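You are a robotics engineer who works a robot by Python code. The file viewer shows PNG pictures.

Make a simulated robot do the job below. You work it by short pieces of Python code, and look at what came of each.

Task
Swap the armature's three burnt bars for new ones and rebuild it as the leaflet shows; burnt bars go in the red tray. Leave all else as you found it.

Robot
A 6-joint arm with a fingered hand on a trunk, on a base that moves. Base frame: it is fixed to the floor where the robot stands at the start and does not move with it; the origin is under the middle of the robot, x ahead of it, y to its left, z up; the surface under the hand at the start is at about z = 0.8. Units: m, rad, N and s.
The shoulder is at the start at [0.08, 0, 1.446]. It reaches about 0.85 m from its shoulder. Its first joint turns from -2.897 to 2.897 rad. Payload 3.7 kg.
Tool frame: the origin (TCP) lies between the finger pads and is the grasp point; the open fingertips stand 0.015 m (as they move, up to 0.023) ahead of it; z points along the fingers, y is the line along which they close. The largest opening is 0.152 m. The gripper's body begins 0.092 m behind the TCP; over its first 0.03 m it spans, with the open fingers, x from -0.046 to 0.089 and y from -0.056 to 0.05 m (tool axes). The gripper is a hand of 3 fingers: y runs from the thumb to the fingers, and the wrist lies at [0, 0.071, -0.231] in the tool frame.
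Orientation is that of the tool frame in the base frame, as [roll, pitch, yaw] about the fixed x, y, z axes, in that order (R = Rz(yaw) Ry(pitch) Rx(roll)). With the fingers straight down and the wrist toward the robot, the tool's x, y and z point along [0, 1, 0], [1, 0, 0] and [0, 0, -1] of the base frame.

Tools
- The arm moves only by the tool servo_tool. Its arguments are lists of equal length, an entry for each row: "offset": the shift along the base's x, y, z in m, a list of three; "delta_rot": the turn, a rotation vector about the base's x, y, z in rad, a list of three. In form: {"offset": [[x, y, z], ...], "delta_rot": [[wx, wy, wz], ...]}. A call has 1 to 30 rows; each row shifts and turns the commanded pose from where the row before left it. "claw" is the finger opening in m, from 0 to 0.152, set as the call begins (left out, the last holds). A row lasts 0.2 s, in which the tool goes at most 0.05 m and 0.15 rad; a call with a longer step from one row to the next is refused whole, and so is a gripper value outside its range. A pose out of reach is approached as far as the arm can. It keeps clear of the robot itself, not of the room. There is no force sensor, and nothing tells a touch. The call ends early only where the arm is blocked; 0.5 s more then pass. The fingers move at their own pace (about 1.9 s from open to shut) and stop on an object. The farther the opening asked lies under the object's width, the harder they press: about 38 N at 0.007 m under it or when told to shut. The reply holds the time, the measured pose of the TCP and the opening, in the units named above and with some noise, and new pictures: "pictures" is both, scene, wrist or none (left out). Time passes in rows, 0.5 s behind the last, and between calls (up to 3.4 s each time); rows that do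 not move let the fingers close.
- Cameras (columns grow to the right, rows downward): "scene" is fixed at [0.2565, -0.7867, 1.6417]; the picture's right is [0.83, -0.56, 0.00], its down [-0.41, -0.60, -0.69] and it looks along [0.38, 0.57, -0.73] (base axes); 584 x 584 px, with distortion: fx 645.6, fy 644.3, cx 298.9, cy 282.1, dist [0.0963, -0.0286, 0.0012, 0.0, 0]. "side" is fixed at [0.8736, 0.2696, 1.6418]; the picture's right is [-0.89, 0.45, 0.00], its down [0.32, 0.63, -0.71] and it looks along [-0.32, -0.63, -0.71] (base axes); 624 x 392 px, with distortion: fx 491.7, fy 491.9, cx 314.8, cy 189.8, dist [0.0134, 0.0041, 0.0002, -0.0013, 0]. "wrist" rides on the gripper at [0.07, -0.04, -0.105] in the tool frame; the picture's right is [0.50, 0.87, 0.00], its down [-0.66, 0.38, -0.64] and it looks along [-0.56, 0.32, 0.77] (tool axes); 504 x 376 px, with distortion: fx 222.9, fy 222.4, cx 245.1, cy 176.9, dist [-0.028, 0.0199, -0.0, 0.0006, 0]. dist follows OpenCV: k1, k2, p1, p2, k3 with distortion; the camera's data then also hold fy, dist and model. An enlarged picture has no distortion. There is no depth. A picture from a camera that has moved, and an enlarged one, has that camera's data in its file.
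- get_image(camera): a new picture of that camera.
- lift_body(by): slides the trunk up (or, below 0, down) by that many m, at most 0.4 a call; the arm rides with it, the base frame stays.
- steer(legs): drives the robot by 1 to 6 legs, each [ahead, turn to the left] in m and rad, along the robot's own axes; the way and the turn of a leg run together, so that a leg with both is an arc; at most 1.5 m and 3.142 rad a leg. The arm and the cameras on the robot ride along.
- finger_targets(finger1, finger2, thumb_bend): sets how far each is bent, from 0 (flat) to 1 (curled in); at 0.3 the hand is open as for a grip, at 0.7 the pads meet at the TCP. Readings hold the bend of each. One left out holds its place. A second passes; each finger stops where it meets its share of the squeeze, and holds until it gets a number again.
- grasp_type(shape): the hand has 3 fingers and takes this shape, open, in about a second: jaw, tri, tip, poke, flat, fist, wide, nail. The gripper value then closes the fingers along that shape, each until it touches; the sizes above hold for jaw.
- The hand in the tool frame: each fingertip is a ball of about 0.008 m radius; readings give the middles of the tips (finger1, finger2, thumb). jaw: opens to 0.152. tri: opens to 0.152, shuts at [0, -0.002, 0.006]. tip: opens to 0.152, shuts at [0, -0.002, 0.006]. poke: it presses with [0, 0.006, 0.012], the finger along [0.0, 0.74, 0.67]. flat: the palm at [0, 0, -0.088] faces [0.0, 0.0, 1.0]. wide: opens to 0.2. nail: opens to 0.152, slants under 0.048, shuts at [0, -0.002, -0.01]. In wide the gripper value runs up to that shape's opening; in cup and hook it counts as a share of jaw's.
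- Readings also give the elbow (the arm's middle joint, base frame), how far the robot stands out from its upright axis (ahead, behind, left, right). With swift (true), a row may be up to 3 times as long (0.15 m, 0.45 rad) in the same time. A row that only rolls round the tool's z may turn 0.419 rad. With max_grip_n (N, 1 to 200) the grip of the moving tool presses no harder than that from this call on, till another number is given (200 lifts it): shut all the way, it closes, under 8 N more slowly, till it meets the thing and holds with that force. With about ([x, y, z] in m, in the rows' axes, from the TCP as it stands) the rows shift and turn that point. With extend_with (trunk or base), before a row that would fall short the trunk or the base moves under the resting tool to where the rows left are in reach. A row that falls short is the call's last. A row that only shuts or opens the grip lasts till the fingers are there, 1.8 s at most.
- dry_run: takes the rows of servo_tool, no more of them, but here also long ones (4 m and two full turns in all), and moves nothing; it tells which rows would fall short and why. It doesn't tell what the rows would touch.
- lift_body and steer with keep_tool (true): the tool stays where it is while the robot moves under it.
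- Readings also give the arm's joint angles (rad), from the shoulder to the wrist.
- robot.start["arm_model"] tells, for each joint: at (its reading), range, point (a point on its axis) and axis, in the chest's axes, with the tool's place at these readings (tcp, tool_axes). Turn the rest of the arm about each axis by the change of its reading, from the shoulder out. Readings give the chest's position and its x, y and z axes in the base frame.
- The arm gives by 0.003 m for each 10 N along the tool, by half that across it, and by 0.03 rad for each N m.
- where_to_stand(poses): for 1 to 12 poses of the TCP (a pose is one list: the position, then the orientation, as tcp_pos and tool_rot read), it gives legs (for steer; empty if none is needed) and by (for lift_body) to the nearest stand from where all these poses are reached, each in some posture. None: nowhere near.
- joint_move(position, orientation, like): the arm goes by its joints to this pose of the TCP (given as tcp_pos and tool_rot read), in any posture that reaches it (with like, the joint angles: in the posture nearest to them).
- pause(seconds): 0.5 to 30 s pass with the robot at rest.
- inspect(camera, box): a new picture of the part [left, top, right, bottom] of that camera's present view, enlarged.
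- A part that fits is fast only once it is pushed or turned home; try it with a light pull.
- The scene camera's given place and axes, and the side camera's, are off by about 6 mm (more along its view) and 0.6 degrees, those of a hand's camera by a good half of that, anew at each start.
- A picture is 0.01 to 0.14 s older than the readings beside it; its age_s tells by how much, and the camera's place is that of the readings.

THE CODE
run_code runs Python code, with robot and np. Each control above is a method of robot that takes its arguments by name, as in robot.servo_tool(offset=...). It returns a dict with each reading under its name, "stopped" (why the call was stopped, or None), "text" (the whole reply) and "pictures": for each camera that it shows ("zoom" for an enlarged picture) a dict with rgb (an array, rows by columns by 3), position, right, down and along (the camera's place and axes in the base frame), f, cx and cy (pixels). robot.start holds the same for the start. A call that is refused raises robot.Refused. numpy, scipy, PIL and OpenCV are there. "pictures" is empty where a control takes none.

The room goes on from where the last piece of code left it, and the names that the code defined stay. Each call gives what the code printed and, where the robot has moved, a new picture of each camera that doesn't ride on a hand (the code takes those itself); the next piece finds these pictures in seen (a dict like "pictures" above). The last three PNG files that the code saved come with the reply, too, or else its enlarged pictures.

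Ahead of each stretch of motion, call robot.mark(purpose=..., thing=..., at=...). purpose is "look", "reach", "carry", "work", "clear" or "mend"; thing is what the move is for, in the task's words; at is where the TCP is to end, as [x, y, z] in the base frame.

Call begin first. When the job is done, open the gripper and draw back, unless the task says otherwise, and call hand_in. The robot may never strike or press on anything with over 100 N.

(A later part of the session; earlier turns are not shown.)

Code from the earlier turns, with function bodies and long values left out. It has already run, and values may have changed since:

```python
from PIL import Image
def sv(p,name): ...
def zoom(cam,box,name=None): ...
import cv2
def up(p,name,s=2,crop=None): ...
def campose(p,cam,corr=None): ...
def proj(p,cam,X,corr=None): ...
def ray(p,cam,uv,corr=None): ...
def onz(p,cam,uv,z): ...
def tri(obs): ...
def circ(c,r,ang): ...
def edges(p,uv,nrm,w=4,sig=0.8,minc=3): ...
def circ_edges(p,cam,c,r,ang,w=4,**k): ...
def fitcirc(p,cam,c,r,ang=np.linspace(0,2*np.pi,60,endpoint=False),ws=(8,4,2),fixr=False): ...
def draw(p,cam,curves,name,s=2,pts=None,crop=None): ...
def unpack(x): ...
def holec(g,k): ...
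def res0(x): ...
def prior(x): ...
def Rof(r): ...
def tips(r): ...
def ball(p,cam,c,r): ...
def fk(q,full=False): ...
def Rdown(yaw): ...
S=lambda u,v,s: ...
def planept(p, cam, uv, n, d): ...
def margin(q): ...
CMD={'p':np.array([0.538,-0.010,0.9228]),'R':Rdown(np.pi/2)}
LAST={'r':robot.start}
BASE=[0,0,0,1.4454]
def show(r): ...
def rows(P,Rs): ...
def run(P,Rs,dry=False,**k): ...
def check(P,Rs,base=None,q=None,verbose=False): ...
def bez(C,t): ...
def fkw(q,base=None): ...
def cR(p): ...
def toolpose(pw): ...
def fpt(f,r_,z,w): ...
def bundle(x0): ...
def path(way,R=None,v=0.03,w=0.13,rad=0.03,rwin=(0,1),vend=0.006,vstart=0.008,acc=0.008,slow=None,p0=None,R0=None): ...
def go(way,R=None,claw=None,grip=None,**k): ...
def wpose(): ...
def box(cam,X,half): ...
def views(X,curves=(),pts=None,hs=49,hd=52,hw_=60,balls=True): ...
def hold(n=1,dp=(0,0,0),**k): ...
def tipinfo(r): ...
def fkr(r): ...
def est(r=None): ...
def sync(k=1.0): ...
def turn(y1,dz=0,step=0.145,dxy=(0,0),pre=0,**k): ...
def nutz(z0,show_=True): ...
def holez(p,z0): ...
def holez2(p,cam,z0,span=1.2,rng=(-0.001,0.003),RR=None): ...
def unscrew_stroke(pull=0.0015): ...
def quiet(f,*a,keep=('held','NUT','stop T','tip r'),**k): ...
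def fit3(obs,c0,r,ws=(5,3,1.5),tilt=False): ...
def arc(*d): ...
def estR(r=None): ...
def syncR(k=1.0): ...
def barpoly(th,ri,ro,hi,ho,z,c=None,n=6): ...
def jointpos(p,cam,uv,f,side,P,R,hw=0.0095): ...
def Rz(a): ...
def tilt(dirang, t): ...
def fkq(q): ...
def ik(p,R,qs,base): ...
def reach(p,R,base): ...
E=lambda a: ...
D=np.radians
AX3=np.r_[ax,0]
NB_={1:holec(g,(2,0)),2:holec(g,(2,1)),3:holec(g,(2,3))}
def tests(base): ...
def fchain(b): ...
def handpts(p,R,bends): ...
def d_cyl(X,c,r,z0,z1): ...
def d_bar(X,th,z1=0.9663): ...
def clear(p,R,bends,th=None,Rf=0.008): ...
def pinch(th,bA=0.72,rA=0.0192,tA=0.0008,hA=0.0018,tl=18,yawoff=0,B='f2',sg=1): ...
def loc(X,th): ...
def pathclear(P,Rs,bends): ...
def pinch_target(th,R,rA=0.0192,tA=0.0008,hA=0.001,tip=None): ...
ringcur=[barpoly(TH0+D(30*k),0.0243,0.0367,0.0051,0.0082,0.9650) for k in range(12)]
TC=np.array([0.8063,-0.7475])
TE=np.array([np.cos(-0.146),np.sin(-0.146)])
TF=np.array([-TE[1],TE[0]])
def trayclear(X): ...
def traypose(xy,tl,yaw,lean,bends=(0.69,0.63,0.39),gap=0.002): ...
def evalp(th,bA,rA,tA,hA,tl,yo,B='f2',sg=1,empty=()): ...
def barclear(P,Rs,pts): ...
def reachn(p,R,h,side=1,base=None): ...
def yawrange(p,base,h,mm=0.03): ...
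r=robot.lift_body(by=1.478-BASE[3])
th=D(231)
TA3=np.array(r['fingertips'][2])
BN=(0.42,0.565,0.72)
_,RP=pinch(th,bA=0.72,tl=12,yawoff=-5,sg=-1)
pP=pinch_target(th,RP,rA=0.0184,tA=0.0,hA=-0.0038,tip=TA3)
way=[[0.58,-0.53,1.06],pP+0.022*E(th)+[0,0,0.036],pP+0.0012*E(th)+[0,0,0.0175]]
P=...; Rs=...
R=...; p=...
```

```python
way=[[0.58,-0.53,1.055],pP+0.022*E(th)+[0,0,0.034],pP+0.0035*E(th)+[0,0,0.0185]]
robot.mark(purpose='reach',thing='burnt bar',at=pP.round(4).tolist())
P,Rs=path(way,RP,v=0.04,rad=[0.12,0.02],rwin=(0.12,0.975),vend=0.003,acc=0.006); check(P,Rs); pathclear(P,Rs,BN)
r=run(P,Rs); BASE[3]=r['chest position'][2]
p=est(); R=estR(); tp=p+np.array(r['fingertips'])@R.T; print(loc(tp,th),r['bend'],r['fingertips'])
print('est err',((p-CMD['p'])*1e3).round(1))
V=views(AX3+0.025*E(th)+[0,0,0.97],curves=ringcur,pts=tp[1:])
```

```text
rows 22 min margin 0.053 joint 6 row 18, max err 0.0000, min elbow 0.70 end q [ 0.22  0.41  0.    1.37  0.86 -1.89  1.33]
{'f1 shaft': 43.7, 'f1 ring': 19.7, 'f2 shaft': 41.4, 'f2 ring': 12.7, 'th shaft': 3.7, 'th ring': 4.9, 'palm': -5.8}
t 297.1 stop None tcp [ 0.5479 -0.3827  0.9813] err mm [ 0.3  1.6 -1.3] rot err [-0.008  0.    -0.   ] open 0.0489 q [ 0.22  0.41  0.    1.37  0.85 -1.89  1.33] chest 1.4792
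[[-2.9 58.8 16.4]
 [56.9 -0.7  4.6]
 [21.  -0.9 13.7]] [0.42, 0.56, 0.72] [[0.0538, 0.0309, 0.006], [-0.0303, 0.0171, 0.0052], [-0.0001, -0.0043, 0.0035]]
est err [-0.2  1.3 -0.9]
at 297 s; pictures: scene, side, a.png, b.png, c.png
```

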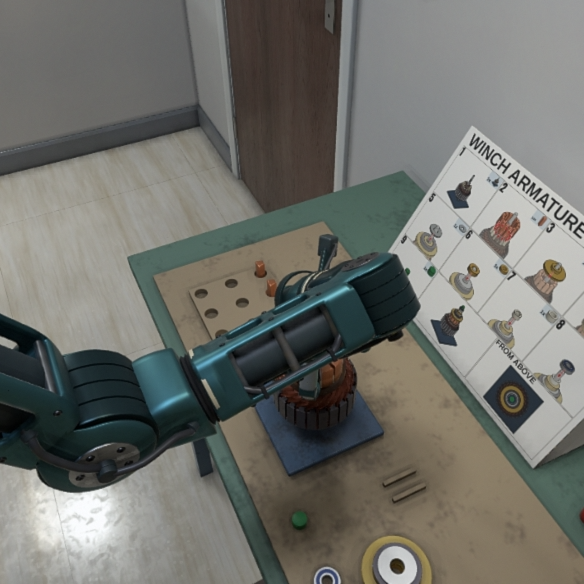

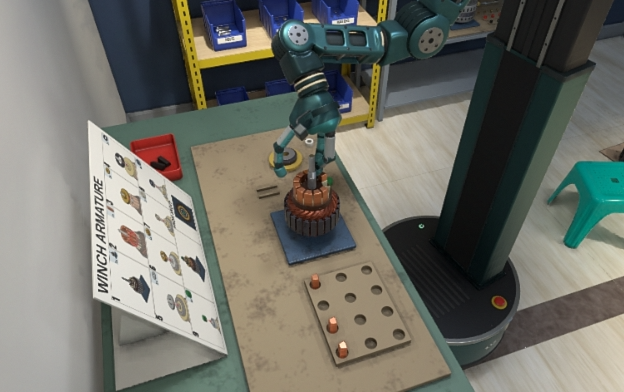

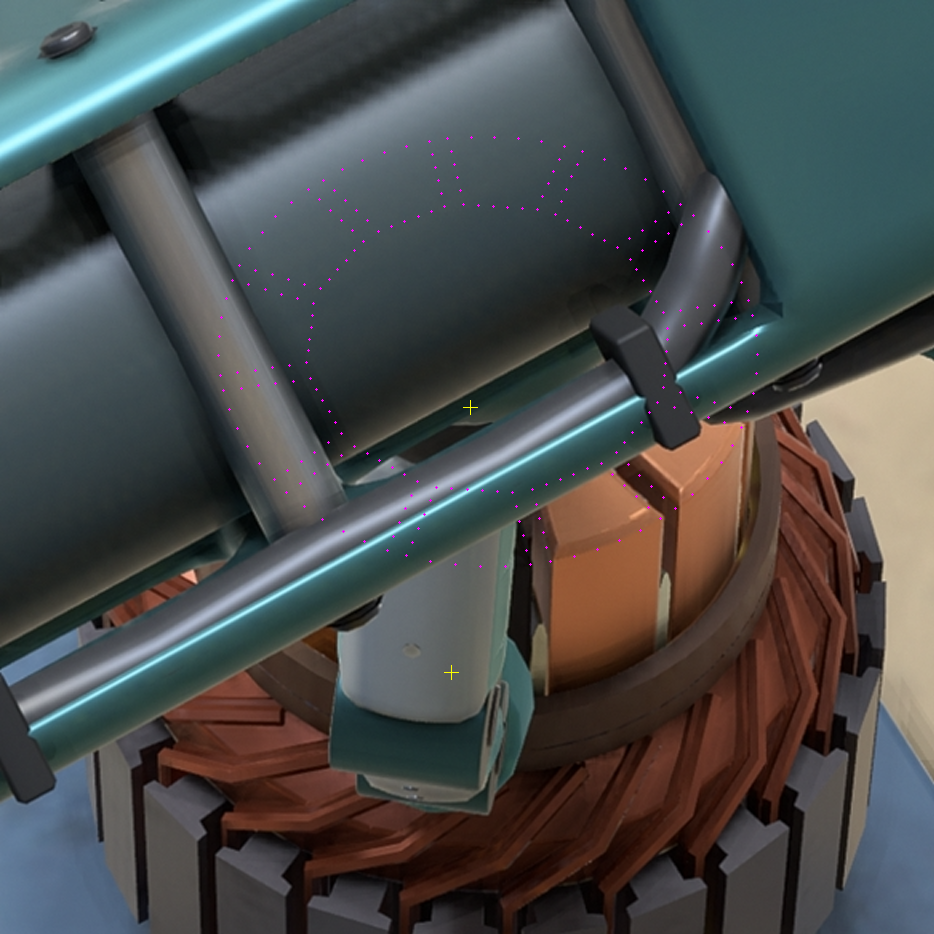

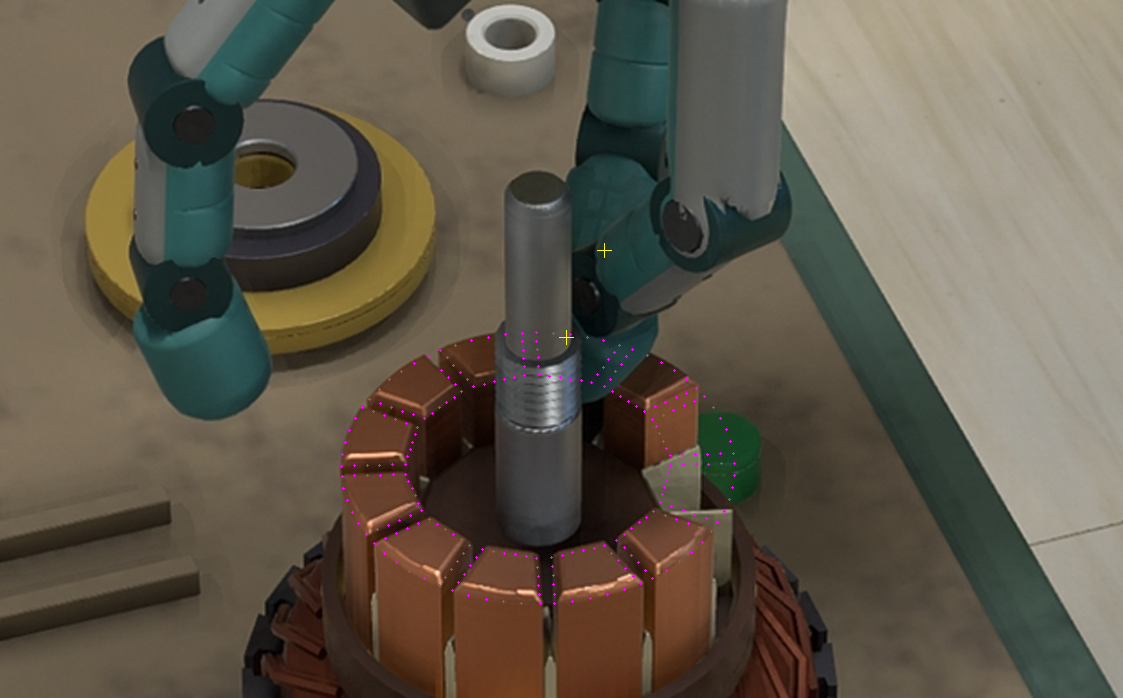

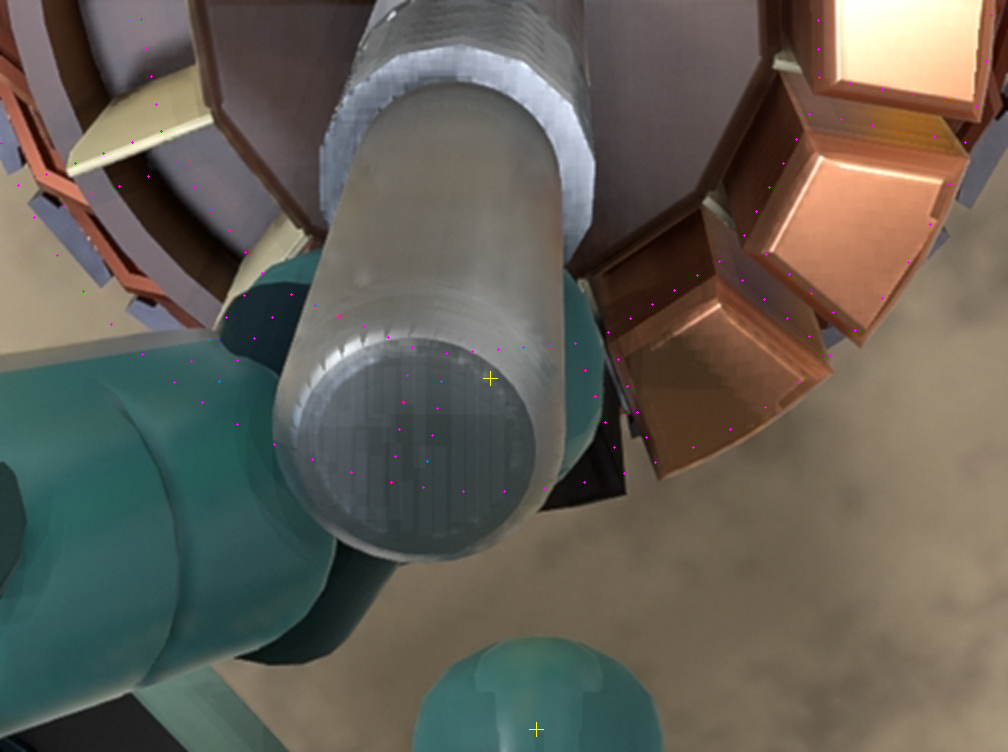

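```python
CMD['p']=CMD['p']+0.7*(p-CMD['p']); syncR(0.7)
pP=pinch_target(th,RP,rA=0.0189,tA=0.0002,hA=-0.0038,tip=TA3)
d=pP-CMD['p']; P=[CMD['p']+d*np.array([min(1,2.4*f),min(1,2.4*f),f]) for f in (0.18,0.40,0.62,0.8,0.92,1.0)]
r=run(P,[RP]*len(P)); p=est(); R=estR(); tp=p+np.array(r['fingertips'])@R.T; print(loc(tp,th),r['bend'],r['fingertips'])
print('est err',((p-CMD['p'])*1e3).round(1))
V=views(AX3+0.025*E(th)+[0,0,0.965],curves=ringcur,pts=tp[1:])
```

```text
syncR [-0.0048 -0.      0.0002]
t 298.9 stop None tcp [ 0.5511 -0.3806  0.9651] err mm [1.5 1.5 1. ] rot err [0.007 0.    0.   ] open 0.0496 q [ 0.22  0.42  0.    1.28  0.85 -1.84  1.27] chest 1.4792
[[ -6.6  60.   -0.9]
 [ 53.2   0.4 -12.7]
 [ 16.2  -0.9  -5.6]] [0.42, 0.56, 0.7] [[0.0538, 0.0309, 0.006], [-0.0303, 0.0171, 0.0052], [-0.0002, -0.0056, 0.0061]]
est err [1.  1.1 0.5]
at 299 s; pictures: scene, side, a.png, b.png, c.png
```

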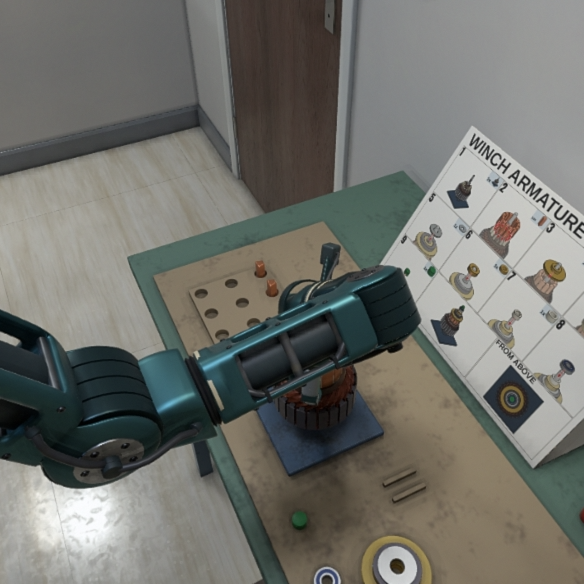

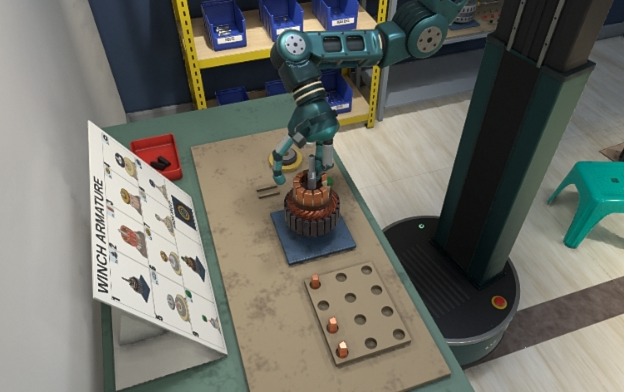

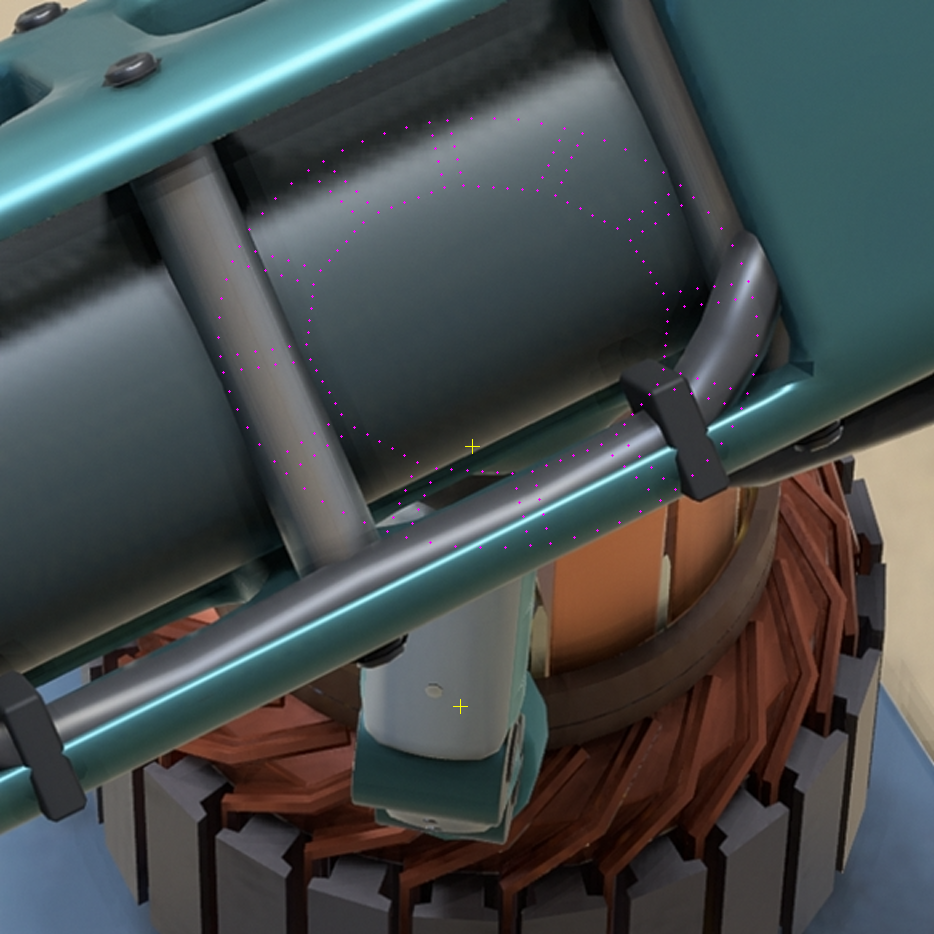

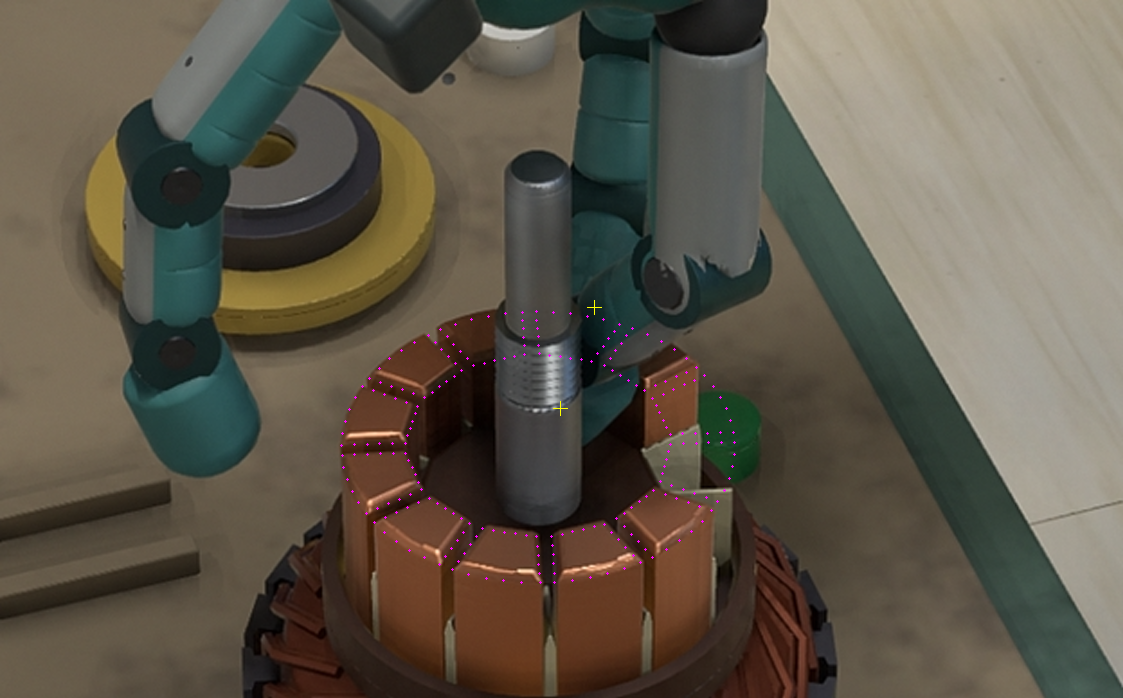

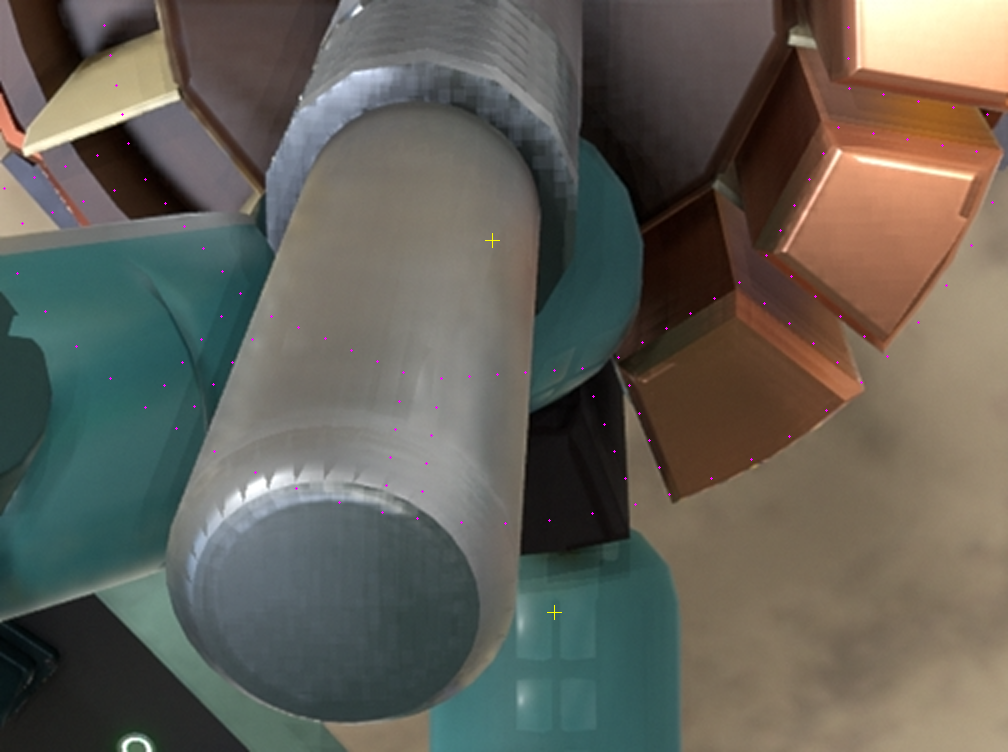

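```python
CMD['p']=CMD['p']+0.7*(p-CMD['p'])
r=hold(1,dp=0.0018*E(th)); print(r['bend'],r['fingertips'],loc(tips(r),th))
r=robot.finger_targets(finger2=0.655); print(r['bend'])
r=robot.pause(seconds=0.5); LAST['r']=r; print(r['bend'],r['fingertips'],loc(tips(r),th))
p0=CMD['p'].copy()
robot.mark(purpose='work',thing='burnt bar',at=(p0+[0,0,0.028]).round(4).tolist())
P=[p0+[0,0,h]+0.001*E(th)*min(1,h/0.016) for h in (0.002,0.005,0.010,0.016,0.022,0.026,0.028)]
r=run(P,[CMD['R']]*len(P)); print(r['bend'],r['fingertips'])
V=views(AX3+0.03*E(th)+[0,0,0.975],curves=ringcur,pts=tips(r)[1:])
```

```text
t 299.9 stop None tcp [ 0.5506 -0.3837  0.9644] err mm [ 1.4 -1.  -0.1] rot err [ 0.008 -0.002 -0.001] open 0.0511 q [ 0.22  0.42  0.    1.29  0.85 -1.85  1.27] chest 1.4792
[0.42, 0.56, 0.7] [[0.0538, 0.0309, 0.006], [-0.0303, 0.0171, 0.0052], [0.0003, -0.0069, 0.006]] [[ -4.4  61.7  -1. ]
 [ 55.3   2.1 -13.1]
 [ 17.2   0.   -5.5]]
[0.42, 0.61, 0.7]
[0.42, 0.61, 0.71] [[0.0538, 0.0309, 0.006], [-0.0201, 0.0113, 0.0084], [-0.0004, -0.0064, 0.0049]] [[ -3.4  62.3  -1.5]
 [ 44.3   3.8 -13.9]
 [ 19.3   0.6  -5. ]]
t 303.8 stop None tcp [ 0.5472 -0.3853  0.9926] err mm [-1.4 -1.8  0.1] rot err [ 0.006 -0.     0.   ] open 0.0488 q [ 0.22  0.41  0.    1.4   0.87 -1.92  1.35] chest 1.4792
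[0.42, 0.62, 0.72] [[0.0538, 0.0309, 0.006], [-0.0201, 0.0113, 0.0084], [0.0009, -0.005, 0.004]]
at 304 s; pictures: scene, side, a.png, b.png, c.png
```

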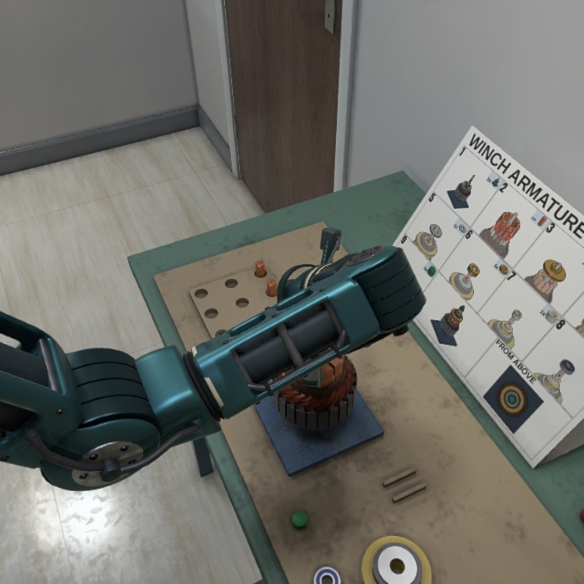

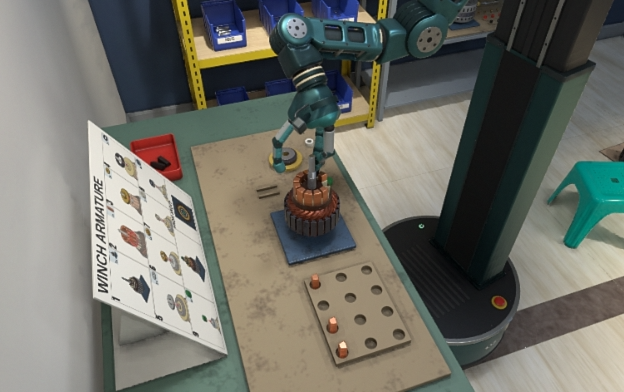

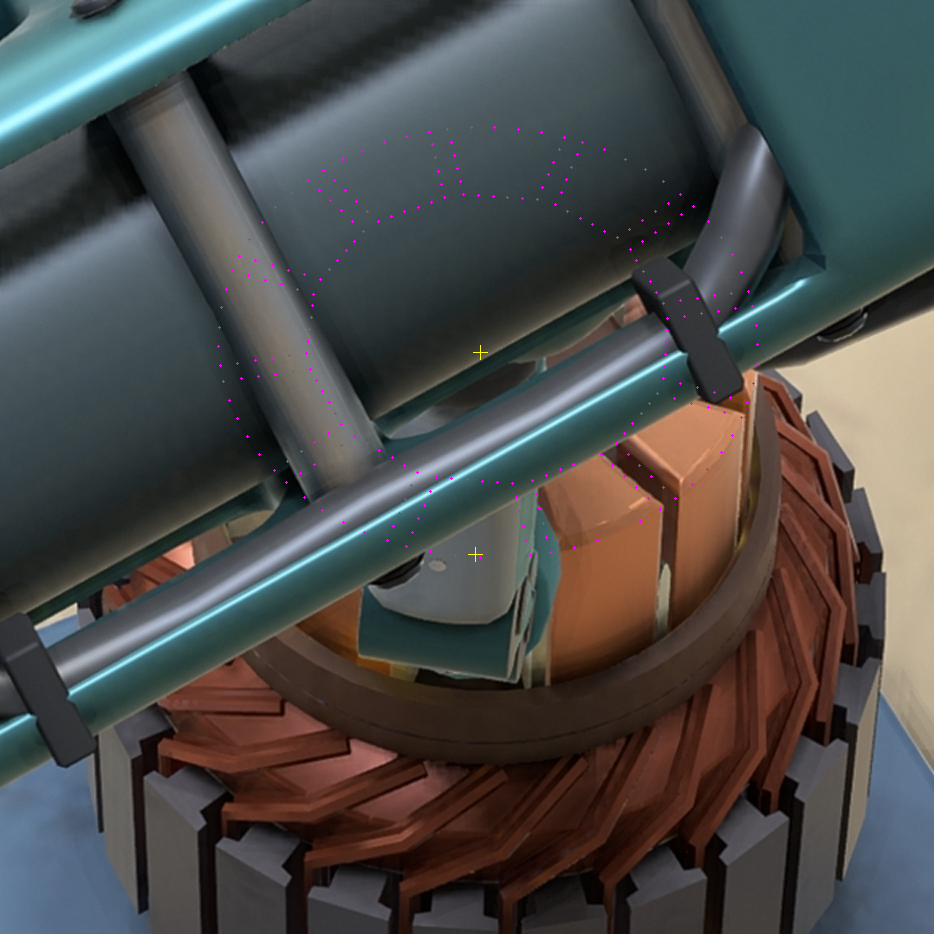

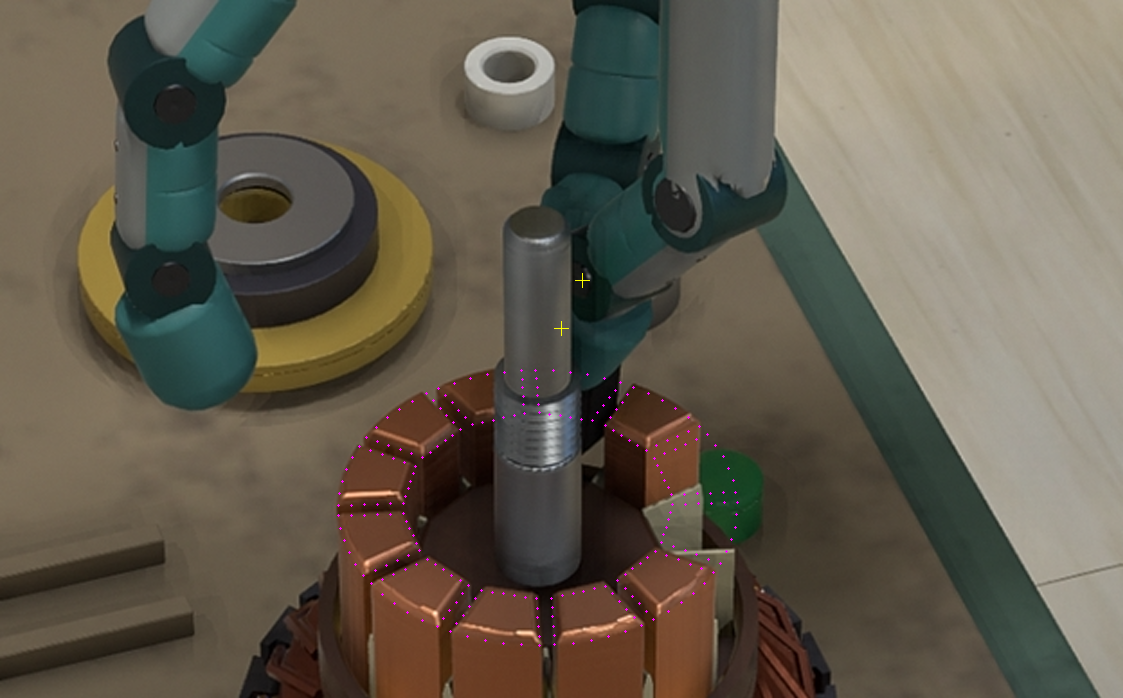

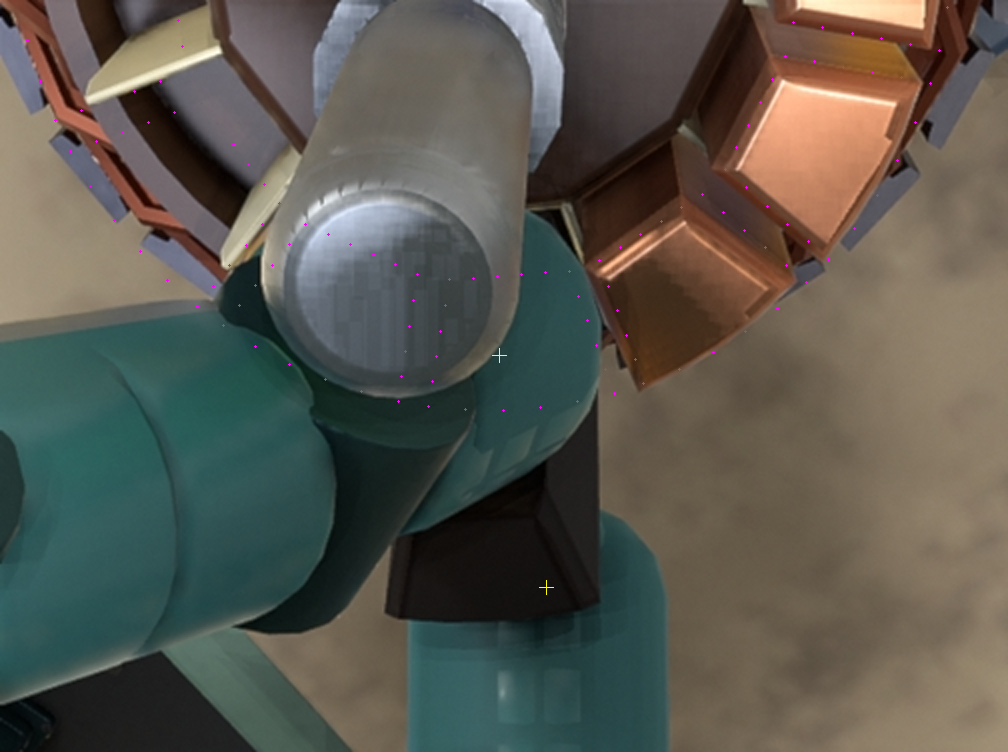

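```python
BARB=np.array([[-0.0135,-0.007,0.034],[-0.0135,0.008,0.034],[0.002,-0.007,0.031],[0.002,0.008,0.031]])
BN=(0.42,0.62,0.72)
z=zoom('side',[115,125,205,182])
BB=[np.array([onz(z,'side',uv,0.8225)[0] for uv in q]) for q in (((293,216),(314,209),(376,250),(354,262)),((246,254),(268,245),(347,270),(330,280)))]
print([[(round(float((X[:2]-TC)@TE),3),round(float((X[:2]-TC)@TF),3)) for X in b] for b in BB])
def barsclear(X):
    o=[]
    for b in BB:
        dd=np.array([-cv2.pointPolygonTest((b[:,:2]*1e3).astype(np.float32),(float(x[0]*1e3),float(x[1]*1e3)),True) for x in X])
        o.append(np.hypot(np.maximum(dd,0),np.maximum(X[:,2]-0.8235,0)*1e3).min())
    return min(o)
out=[]
for x in (0.79,0.8,0.81):
  for y in (-0.765,-0.775,-0.785):
    for yaw in (-95,-80,-65,-50):
      for tl in (35,40):
        p_,R_,c=traypose((x,y),tl,yaw,155,bends=(0.42,0.575,0.72)); b=p_+BARB@R_.T
        m=reachn(p_,R_,1.12)
        if m=='x': continue
        H=np.concatenate(handpts(p_,R_,(0.42,0.575,0.72)))
        if c.min()>4 and m[0]>0.08: print(x,y,yaw,tl,p_[2].round(4),c,m,'uv',((b.mean(0)[:2]-TC)@TE).round(3),((b.mean(0)[:2]-TC)@TF).round(3),'bars',round(barsclear(b),1),round(barsclear(H)-8,1))
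```

```text
[[(-0.004, -0.008), (-0.012, -0.009), (-0.031, 0.021), (-0.023, 0.025)], [(0.014, 0.008), (0.006, 0.006), (-0.02, 0.029), (-0.014, 0.033)]]
at 304 s; pictures: 577_zoom.png
```

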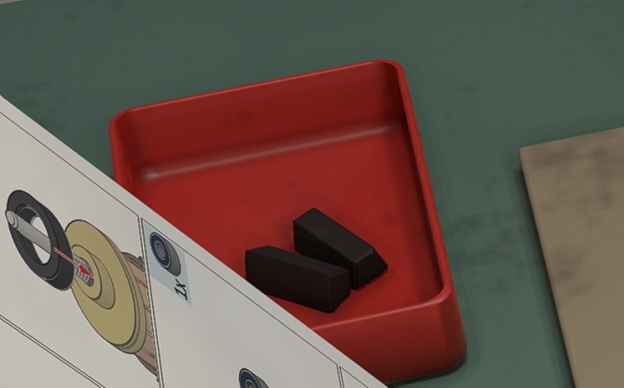

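```python
for b1 in (0.42,0.6):
  out=[]
  for x in (0.79,0.8,0.81,0.82):
    for y in (-0.755,-0.765,-0.775,-0.785):
      for yaw in (-110,-95,-80,-65):
        for tl,ln in ((35,155),(40,155),(40,140),(40,170)):
          bn=(b1,0.575,0.72)
          p_,R_,c=traypose((x,y),tl,yaw,ln,bends=bn)
          if c.min()<2: continue
          b=p_+BARB@R_.T; m=reachn(p_,R_,1.12)
          if m=='x' or m[0]<0.08: continue
          H=np.concatenate(handpts(p_,R_,bn)); sc=min(c.min(),barsclear(b),barsclear(H)-8)
          out.append((round(float(sc),1),x,y,yaw,tl,ln,round(float(p_[2]),4),c.tolist(),m,round(float((b.mean(0)[:2]-TC)@TE),3),round(float((b.mean(0)[:2]-TC)@TF),3)))
  out.sort(reverse=True); print(b1)
  for o in out[:8]: print(o)
```

```text
0.42
(2.2, 0.81, -0.785, -110, 40, 155, 0.8439, [2.2, 17.6, 22.0], (0.12, 7, 2.62), 0.03, -0.037)
(2.0, 0.82, -0.755, -110, 40, 155, 0.8439, [2.0, 11.2, 20.7], (0.13, 7, 2.87), 0.036, -0.006)
(-1.5, 0.79, -0.785, -110, 40, 170, 0.8416, [2.6, 5.4, 19.2], (0.29, 7, 2.53), 0.011, -0.034)
(-1.6, 0.79, -0.785, -110, 35, 155, 0.8451, [4.6, 7.3, 19.2], (0.2, 7, 2.8), 0.008, -0.039)
(-2.0, 0.8, -0.785, -110, 35, 155, 0.8451, [3.1, 14.8, 20.7], (0.14, 7, 2.76), 0.018, -0.038)
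(-3.8, 0.8, -0.785, -110, 40, 155, 0.8439, [3.6, 10.5, 20.5], (0.28, 7, 2.71), 0.02, -0.038)
(-3.9, 0.79, -0.785, -110, 40, 155, 0.8439, [5.1, 3.6, 19.1], (0.25, 7, 2.75), 0.01, -0.04)
(-5.2, 0.81, -0.775, -95, 40, 140, 0.8472, [2.2, 4.9, 27.8], (0.17, 4, 2.36), 0.025, -0.032)
0.6
(4.3, 0.82, -0.755, -110, 40, 170, 0.8416, [5.1, 16.9, 20.2], (0.09, 4, 2.47), 0.036, -0.0)
(2.6, 0.82, -0.755, -110, 40, 155, 0.8439, [11.8, 11.2, 20.7], (0.13, 7, 2.87), 0.036, -0.006)
(-0.1, 0.8, -0.765, -110, 35, 155, 0.8451, [3.0, 12.6, 38.4], (0.12, 7, 2.88), 0.015, -0.018)
(-1.8, 0.81, -0.755, -110, 35, 155, 0.8451, [8.9, 15.4, 30.3], (0.08, 7, 2.92), 0.023, -0.007)
(-2.1, 0.81, -0.765, -110, 35, 155, 0.8451, [9.9, 20.1, 28.9], (0.14, 7, 2.86), 0.025, -0.016)
(-2.9, 0.82, -0.765, -110, 40, 155, 0.8439, [11.4, 19.3, 19.2], (0.13, 7, 2.77), 0.037, -0.016)
(-3.0, 0.81, -0.765, -95, 40, 140, 0.8472, [14.5, 3.7, 29.2], (0.24, 7, 2.43), 0.024, -0.022)
(-3.5, 0.81, -0.765, -95, 40, 155, 0.8458, [7.4, 4.1, 29.1], (0.24, 4, 2.19), 0.026, -0.017)
at 304 s; pictures: none, as the robot has not moved
```

```python
for b1 in (0.42,):
  out=[]
  for x in (0.78,0.79,0.8,0.81):
    for y in (-0.78,-0.79,-0.795):
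      for yaw in (-120,-112,-104):
        for tl,ln in ((35,155),(32,165),(35,170),(38,170),(32,155)):
          bn=(b1,0.575,0.72)
          p_,R_,c=traypose((x,y),tl,yaw,ln,bends=bn,gap=0.006)
          if c.min()<3: continue
          b=p_+BARB@R_.T; m=reachn(p_,R_,1.125)
          if m=='x' or m[0]<0.08: continue
          H=np.concatenate(handpts(p_,R_,bn)); bc=barsclear(H)-8; sc=min(c.min(),barsclear(b),bc,trayclear(b).min()*1e3)
          out.append((round(float(sc),1),x,y,yaw,tl,ln,round(float(p_[2]),4),c.tolist(),round(float(bc),1),m,round(float((b.mean(0)[:2]-TC)@TE),3),round(float((b.mean(0)[:2]-TC)@TF),3)))
  out.sort(reverse=True); print(b1)
  for o in out[:10]: print(o)
```

```text
0.42
(7.2, 0.79, -0.795, -112, 32, 155, 0.8494, [12.8, 14.3, 10.9], 7.2, (0.1, 7, 2.82), 0.008, -0.049)
(7.1, 0.78, -0.795, -112, 32, 165, 0.8482, [13.1, 7.1, 9.2], 11.9, (0.2, 7, 2.76), -0.001, -0.047)
(6.6, 0.79, -0.795, -104, 35, 155, 0.8498, [18.2, 6.6, 11.6], 7.3, (0.19, 7, 2.49), 0.009, -0.049)
(6.5, 0.78, -0.79, -112, 32, 165, 0.8482, [8.2, 6.5, 13.8], 10.2, (0.21, 7, 2.79), -0.002, -0.042)
(6.4, 0.79, -0.795, -112, 38, 170, 0.8459, [11.0, 12.0, 10.1], 6.4, (0.16, 7, 2.54), 0.012, -0.044)
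(6.4, 0.78, -0.795, -112, 32, 155, 0.8494, [14.3, 6.4, 9.6], 11.4, (0.15, 7, 2.86), -0.002, -0.05)
(6.2, 0.79, -0.795, -104, 38, 170, 0.8471, [16.5, 6.2, 11.1], 6.9, (0.1, 4, 2.2), 0.011, -0.044)
(6.2, 0.78, -0.795, -112, 35, 170, 0.8467, [12.4, 6.2, 8.9], 11.4, (0.23, 7, 2.67), 0.0, -0.046)
(6.1, 0.79, -0.795, -112, 35, 155, 0.8488, [13.1, 12.6, 10.7], 6.1, (0.19, 7, 2.82), 0.01, -0.049)
(5.8, 0.78, -0.79, -112, 32, 155, 0.8494, [9.5, 5.8, 14.1], 9.3, (0.12, 7, 2.88), -0.002, -0.045)
at 304 s; pictures: none, as the robot has not moved
```

```python
pT,RT,c=traypose((0.786,-0.793),33,-109,160,bends=(0.42,0.575,0.72),gap=0.005); print(pT,c,reachn(pT,RT,1.125))
for X in handpts(pT,RT,(0.42,0.575,0.72)): print(X[-1].round(4))
sync(0.6)
p0=CMD['p'].copy(); dzT=BASE[3]-1.125
way=[p0+[0,0,0.019]+0.002*E(th),p0+[0,0,0.034]+0.03*E(D(250)),[0.60,-0.56,1.10],pT+[0,0,dzT]]
for rw in ((0.04,0.9),(0.03,0.8),(0.05,0.7)):
    P,Rs=path(way,RT,v=0.035,rad=[0.008,0.03,0.12],rwin=rw,vstart=0.005,acc=0.005,slow=(0.02,0.008,0,1)); check(P,Rs); pathclear(P,Rs,BN); print(barclear(P,Rs,BARB))
for p,R in zip(P[:9],Rs): print(p.round(4),loc(p+BARB.mean(0)@R.T,th))
```

```text
[ 0.786 -0.793  0.848] [13.1  7.8 11.9] (0.19, 7, 2.67)
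[ 0.7469 -0.8364  0.8266]
[ 0.7854 -0.7629  0.8338]
[ 0.7912 -0.7948  0.8468]
sync mm [-0.7 -0.6  0.3]
rows 26 min margin 0.012 joint 6 row 4, max err 0.0000, min elbow 0.59 end q [ 0.62  1.11  0.    0.59  0.44 -0.47  2.67]
{'f1 shaft': 43.8, 'f1 ring': 32.1, 'f2 shaft': 31.2, 'f2 ring': 17.0, 'th shaft': 5.3, 'th ring': 22.0, 'palm': 36.0}
5.4
rows 27 min margin 0.032 joint 6 row 3, max err 0.0000, min elbow 0.59 end q [ 0.62  1.11  0.    0.59  0.44 -0.47  2.67]
{'f1 shaft': 43.8, 'f1 ring': 32.1, 'f2 shaft': 31.2, 'f2 ring': 17.0, 'th shaft': 5.3, 'th ring': 22.0, 'palm': 36.0}
5.4
rows 29 min margin -0.022 joint 7 row 21, max err 0.0000, min elbow 0.59 end q [ 0.62  1.11  0.    0.59  0.44 -0.47  2.67]
{'f1 shaft': 43.8, 'f1 ring': 32.0, 'f2 shaft': 31.2, 'f2 ring': 16.9, 'th shaft': 5.3, 'th ring': 21.9, 'palm': 36.0}
5.4
[ 0.5474 -0.3847  0.9996] [[23.5  0.8  1.8]]
[ 0.5468 -0.3856  1.0073] [[24.6  0.9  9.5]]
[ 0.5452 -0.3898  1.0138] [[28.9  2.3 16. ]]
[ 0.542  -0.3995  1.0196] [[38.1  5.9 21.8]]
[ 0.5412 -0.4138  1.0273] [[49.  14.3 29.6]]
[ 0.5461 -0.4321  1.0366] [[59.  29.8 39. ]]
[ 0.554 -0.451  1.046] [[67.4 48.2 48.5]]
[ 0.5611 -0.4679  1.0543] [[74.7 64.8 57.1]]
[ 0.5677 -0.4834  1.0621] [[81.4 80.4 65. ]]
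at 304 s; pictures: none, as the robot has not moved
```

```python
way=[p0+[0,0,0.018]+0.002*E(th),p0+[0,0,0.028]+0.03*E(D(255)),[0.605,-0.56,1.09],pT+[0,0,dzT]]
P,Rs=path(way,RT,v=0.035,rad=[0.007,0.03,0.12],rwin=(0.025,0.83),vstart=0.005,acc=0.005,slow=(0.02,0.008,0,1)); check(P,Rs); pathclear(P,Rs,BN); print(barclear(P,Rs,BARB))
print([loc(p+BARB.mean(0)@R.T,th).tolist() for p,R in zip(P[:5],Rs)])
robot.mark(purpose='carry',thing='burnt bar',at=pT.round(4).tolist())
r=run(P,Rs); BASE[3]=r['chest position'][2]; print(r['bend'],r['fingertips'])
W=robot.get_image(camera='wrist')['pictures']['wrist']; sv(W,'c.png')
z=zoom('side',[262,140,366,206],'b.png')
p=est(); R=estR(); print(p,((p-CMD['p'])*1e3).round(1))
```

```text
rows 27 min margin 0.041 joint 6 row 3, max err 0.0000, min elbow 0.59 end q [ 0.62  1.11  0.    0.59  0.44 -0.47  2.67]
{'f1 shaft': 43.8, 'f1 ring': 32.0, 'f2 shaft': 31.3, 'f2 ring': 16.9, 'th shaft': 5.3, 'th ring': 21.9, 'palm': 36.0}
5.4
[[[23.5, 0.8, 1.8]], [[24.7, 1.0, 9.4]], [[29.5, 3.2, 15.0]], [[39.0, 8.1, 19.0]], [[49.4, 18.5, 25.2]]]
t 309.8 stop None tcp [ 0.786  -0.7935  1.2031] err mm [ 0.  -0.5  0.9] rot err [-0.003 -0.003 -0.001] open 0.0493 q [ 0.62  1.1   0.    0.61  0.44 -0.47  2.67] chest 1.4792
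[0.42, 0.62, 0.71] [[0.0538, 0.0309, 0.006], [-0.0201, 0.0113, 0.0084], [0.0005, -0.0046, 0.0054]]
[ 0.7856 -0.7932  1.2029] [-0.4 -0.2  0.7]
at 310 s; pictures: scene, side, c.png, b.png
```

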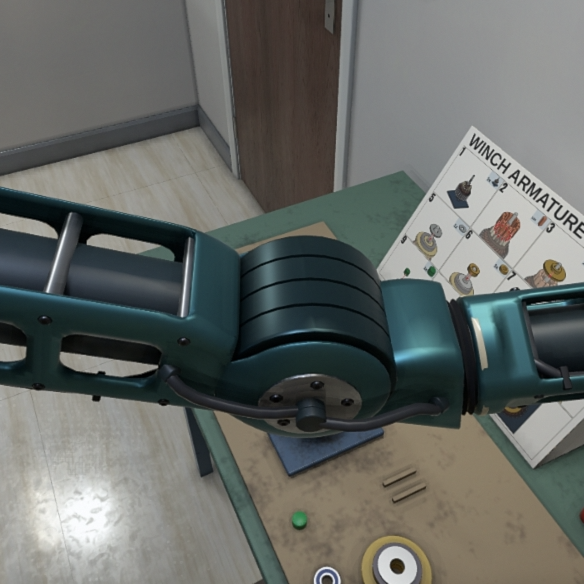

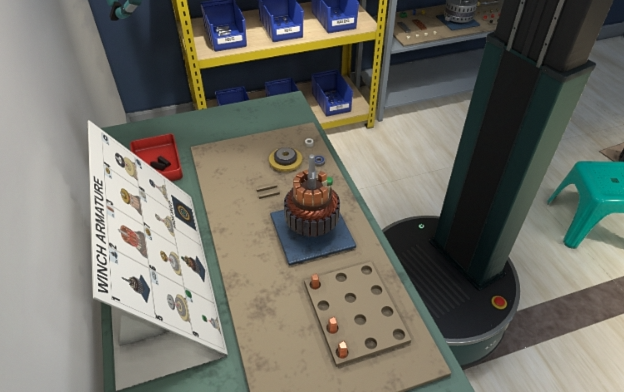

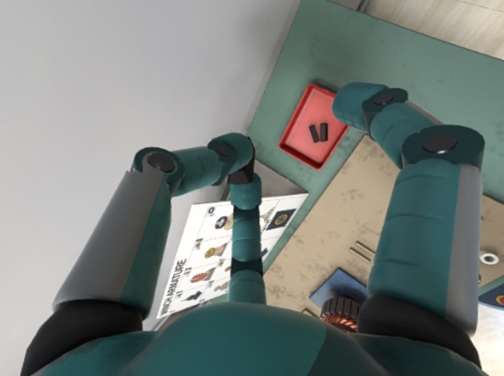

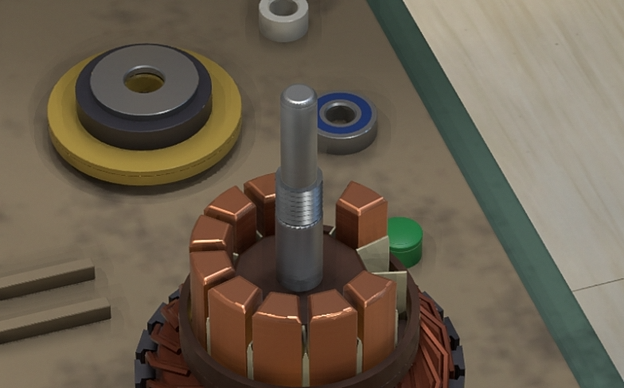

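```python
r=robot.lift_body(by=-(p[2]-0.849))
CMD['p']=CMD['p']+[0,0,r['chest position'][2]-BASE[3]]; BASE[3]=r['chest position'][2]; show(r); print(r['bend'])
z=zoom('side',[125,120,195,165],'a.png')
W=robot.get_image(camera='wrist')['pictures']['wrist']; sv(W,'c.png')
```

```text
t 314.4 stop None tcp [ 0.7856 -0.7938  0.8473] err mm [-0.4 -0.8 -0.3] rot err [-0.003 -0.003 -0.001] open 0.0493 q [ 0.63  1.1   0.    0.61  0.44 -0.48  2.68] chest 1.1246
[0.42, 0.62, 0.71]
at 314 s; pictures: scene, side, a.png, c.png
```

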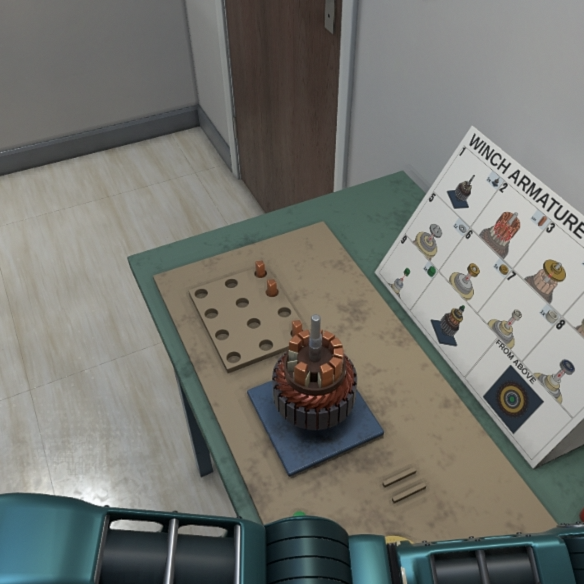

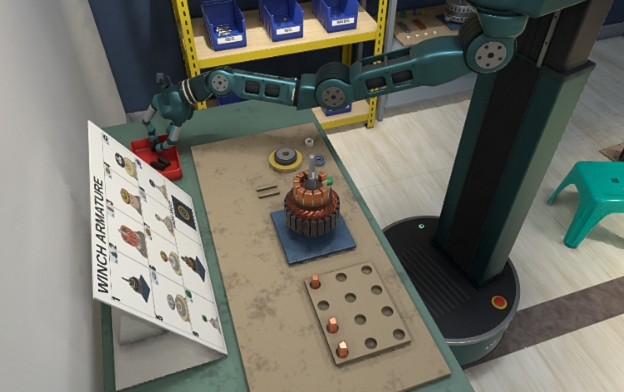

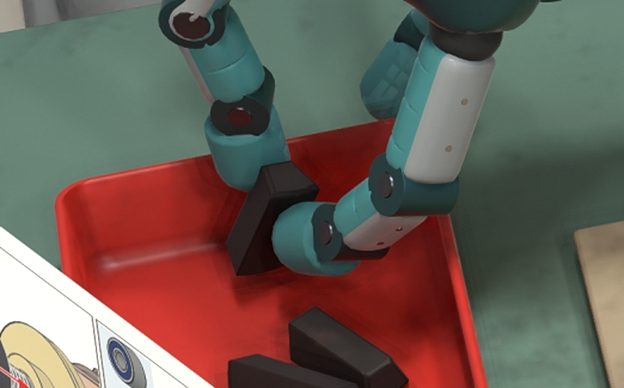

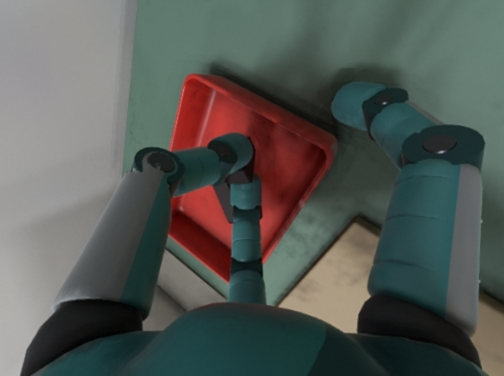

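```python
robot.mark(purpose='clear',thing='burnt bar',at=[0.786,-0.793,0.995])
r=robot.finger_targets(finger2=0.575); print(r['bend'])
r=robot.lift_body(by=1.27-BASE[3])
CMD['p']=CMD['p']+[0,0,r['chest position'][2]-BASE[3]]; BASE[3]=r['chest position'][2]; show(r); print(r['bend'],r['fingertips'])
z=zoom('side',[115,125,205,182],'b.png')
print(NB_)
```

```text
[0.42, 0.58, 0.71]
t 317.8 stop None tcp [ 0.7847 -0.7938  0.9922] err mm [-1.3 -0.8  0. ] rot err [-0.003 -0.002 -0.002] open 0.0487 q [ 0.62  1.1   0.    0.61  0.44 -0.47  2.67] chest 1.2692
[0.42, 0.57, 0.72] [[0.0538, 0.0309, 0.006], [-0.0281, 0.0155, 0.0056], [0.0005, -0.0043, 0.0039]]
{1: array([ 0.6422, -0.0815,  0.8246]), 2: array([ 0.635 , -0.131 ,  0.8246]), 3: array([ 0.6204, -0.23  ,  0.8246])}
at 318 s; pictures: scene, side, b.png
```

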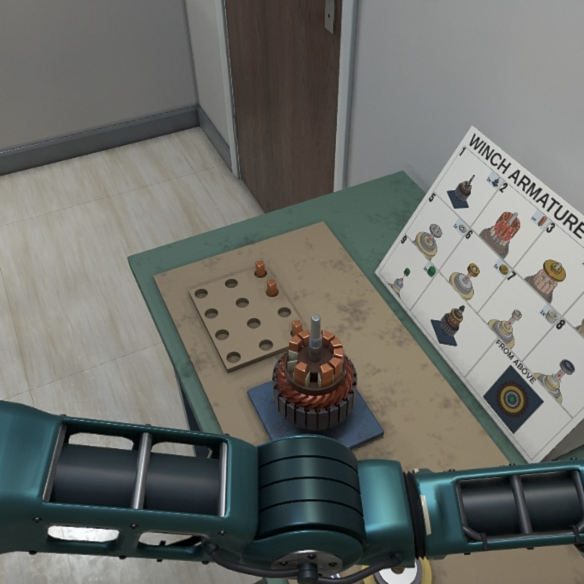

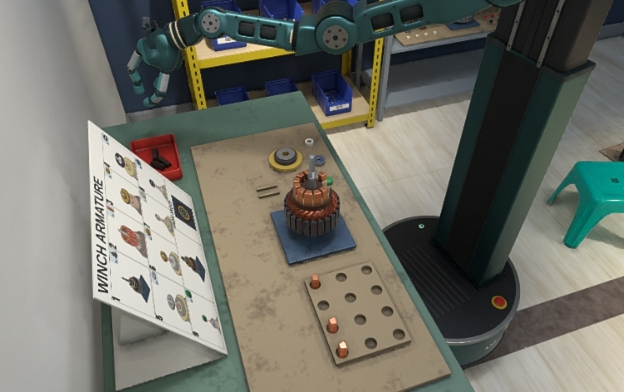

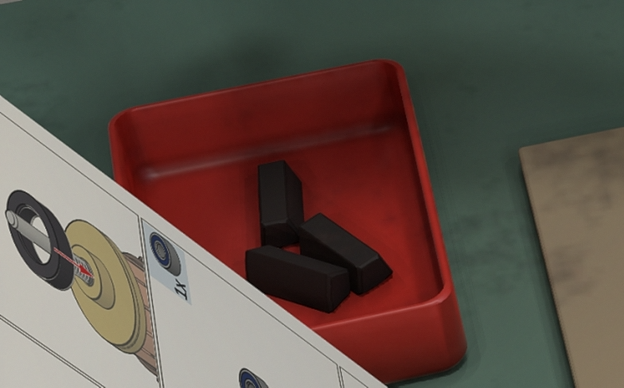

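```python
CU=0.0298
def barmodel(c,phi,ztop,R=None):
    """outline at the foot of the top chamfer and the long edges; c = grip centre xy"""
    top=barpoly(phi,0.0243,0.0367,0.0051,0.0082,ztop-0.0013,c=np.array(c[:2])-CU*E(phi)[:2],n=8)
    cs=[np.r_[np.array(c[:2])+(u-CU)*E(phi)[:2]+v*E(phi+np.pi/2)[:2],0] for u,v in ((0.0243,0.0051),(0.0243,-0.0051),(0.0358,0.0082),(0.0358,-0.0082))]
    ed=[np.array([k+[0,0,z] for z in np.linspace(ztop-0.0013,ztop-0.035,14)]) for k in cs]
    return [top]+ed
def sheet(ims,name,cols=3):
    h=max(i.shape[0] for i in ims); w=max(i.shape[1] for i in ims); rows_=-(-len(ims)//cols)
    o=np.zeros((h*rows_,w*cols,3),np.uint8)
    for k,i in enumerate(ims): o[k//cols*h:k//cols*h+i.shape[0],k%cols*w:k%cols*w+i.shape[1]]=i
    Image.fromarray(o).save(name)
def over(p,cam,curves,s=1,col=(0,255,255)):
    im=cv2.resize(p['rgb'],None,fx=s,fy=s,interpolation=cv2.INTER_CUBIC).copy()
    for X in curves:
        for q in (proj(p,cam,X)+0.5)*s-0.5: cv2.circle(im,(int(round(q[0]*8)),int(round(q[1]*8))),9,col,-1,cv2.LINE_AA,3)
    return im
RB={k:[NB_[k][0],NB_[k][1],D(171.7),0.851] for k in (1,2,3)}
ZA={k:zoom('scene',box('scene',NB_[k]+[0,0,0.015],17)) for k in RB}
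ZB={k:zoom('side',box('side',NB_[k]+[0,0,0.015],22)) for k in RB}
def showrack():
    sheet([over(ZA[k],'scene',barmodel(RB[k][:2],RB[k][2],RB[k][3]),0.9) for k in RB],'a.png')
    sheet([over(ZB[k],'side',barmodel(RB[k][:2],RB[k][2],RB[k][3]),1.2)[:,130:620] for k in RB],'b.png')
showrack()
```

```text
at 318 s; pictures: a.png, b.png
```

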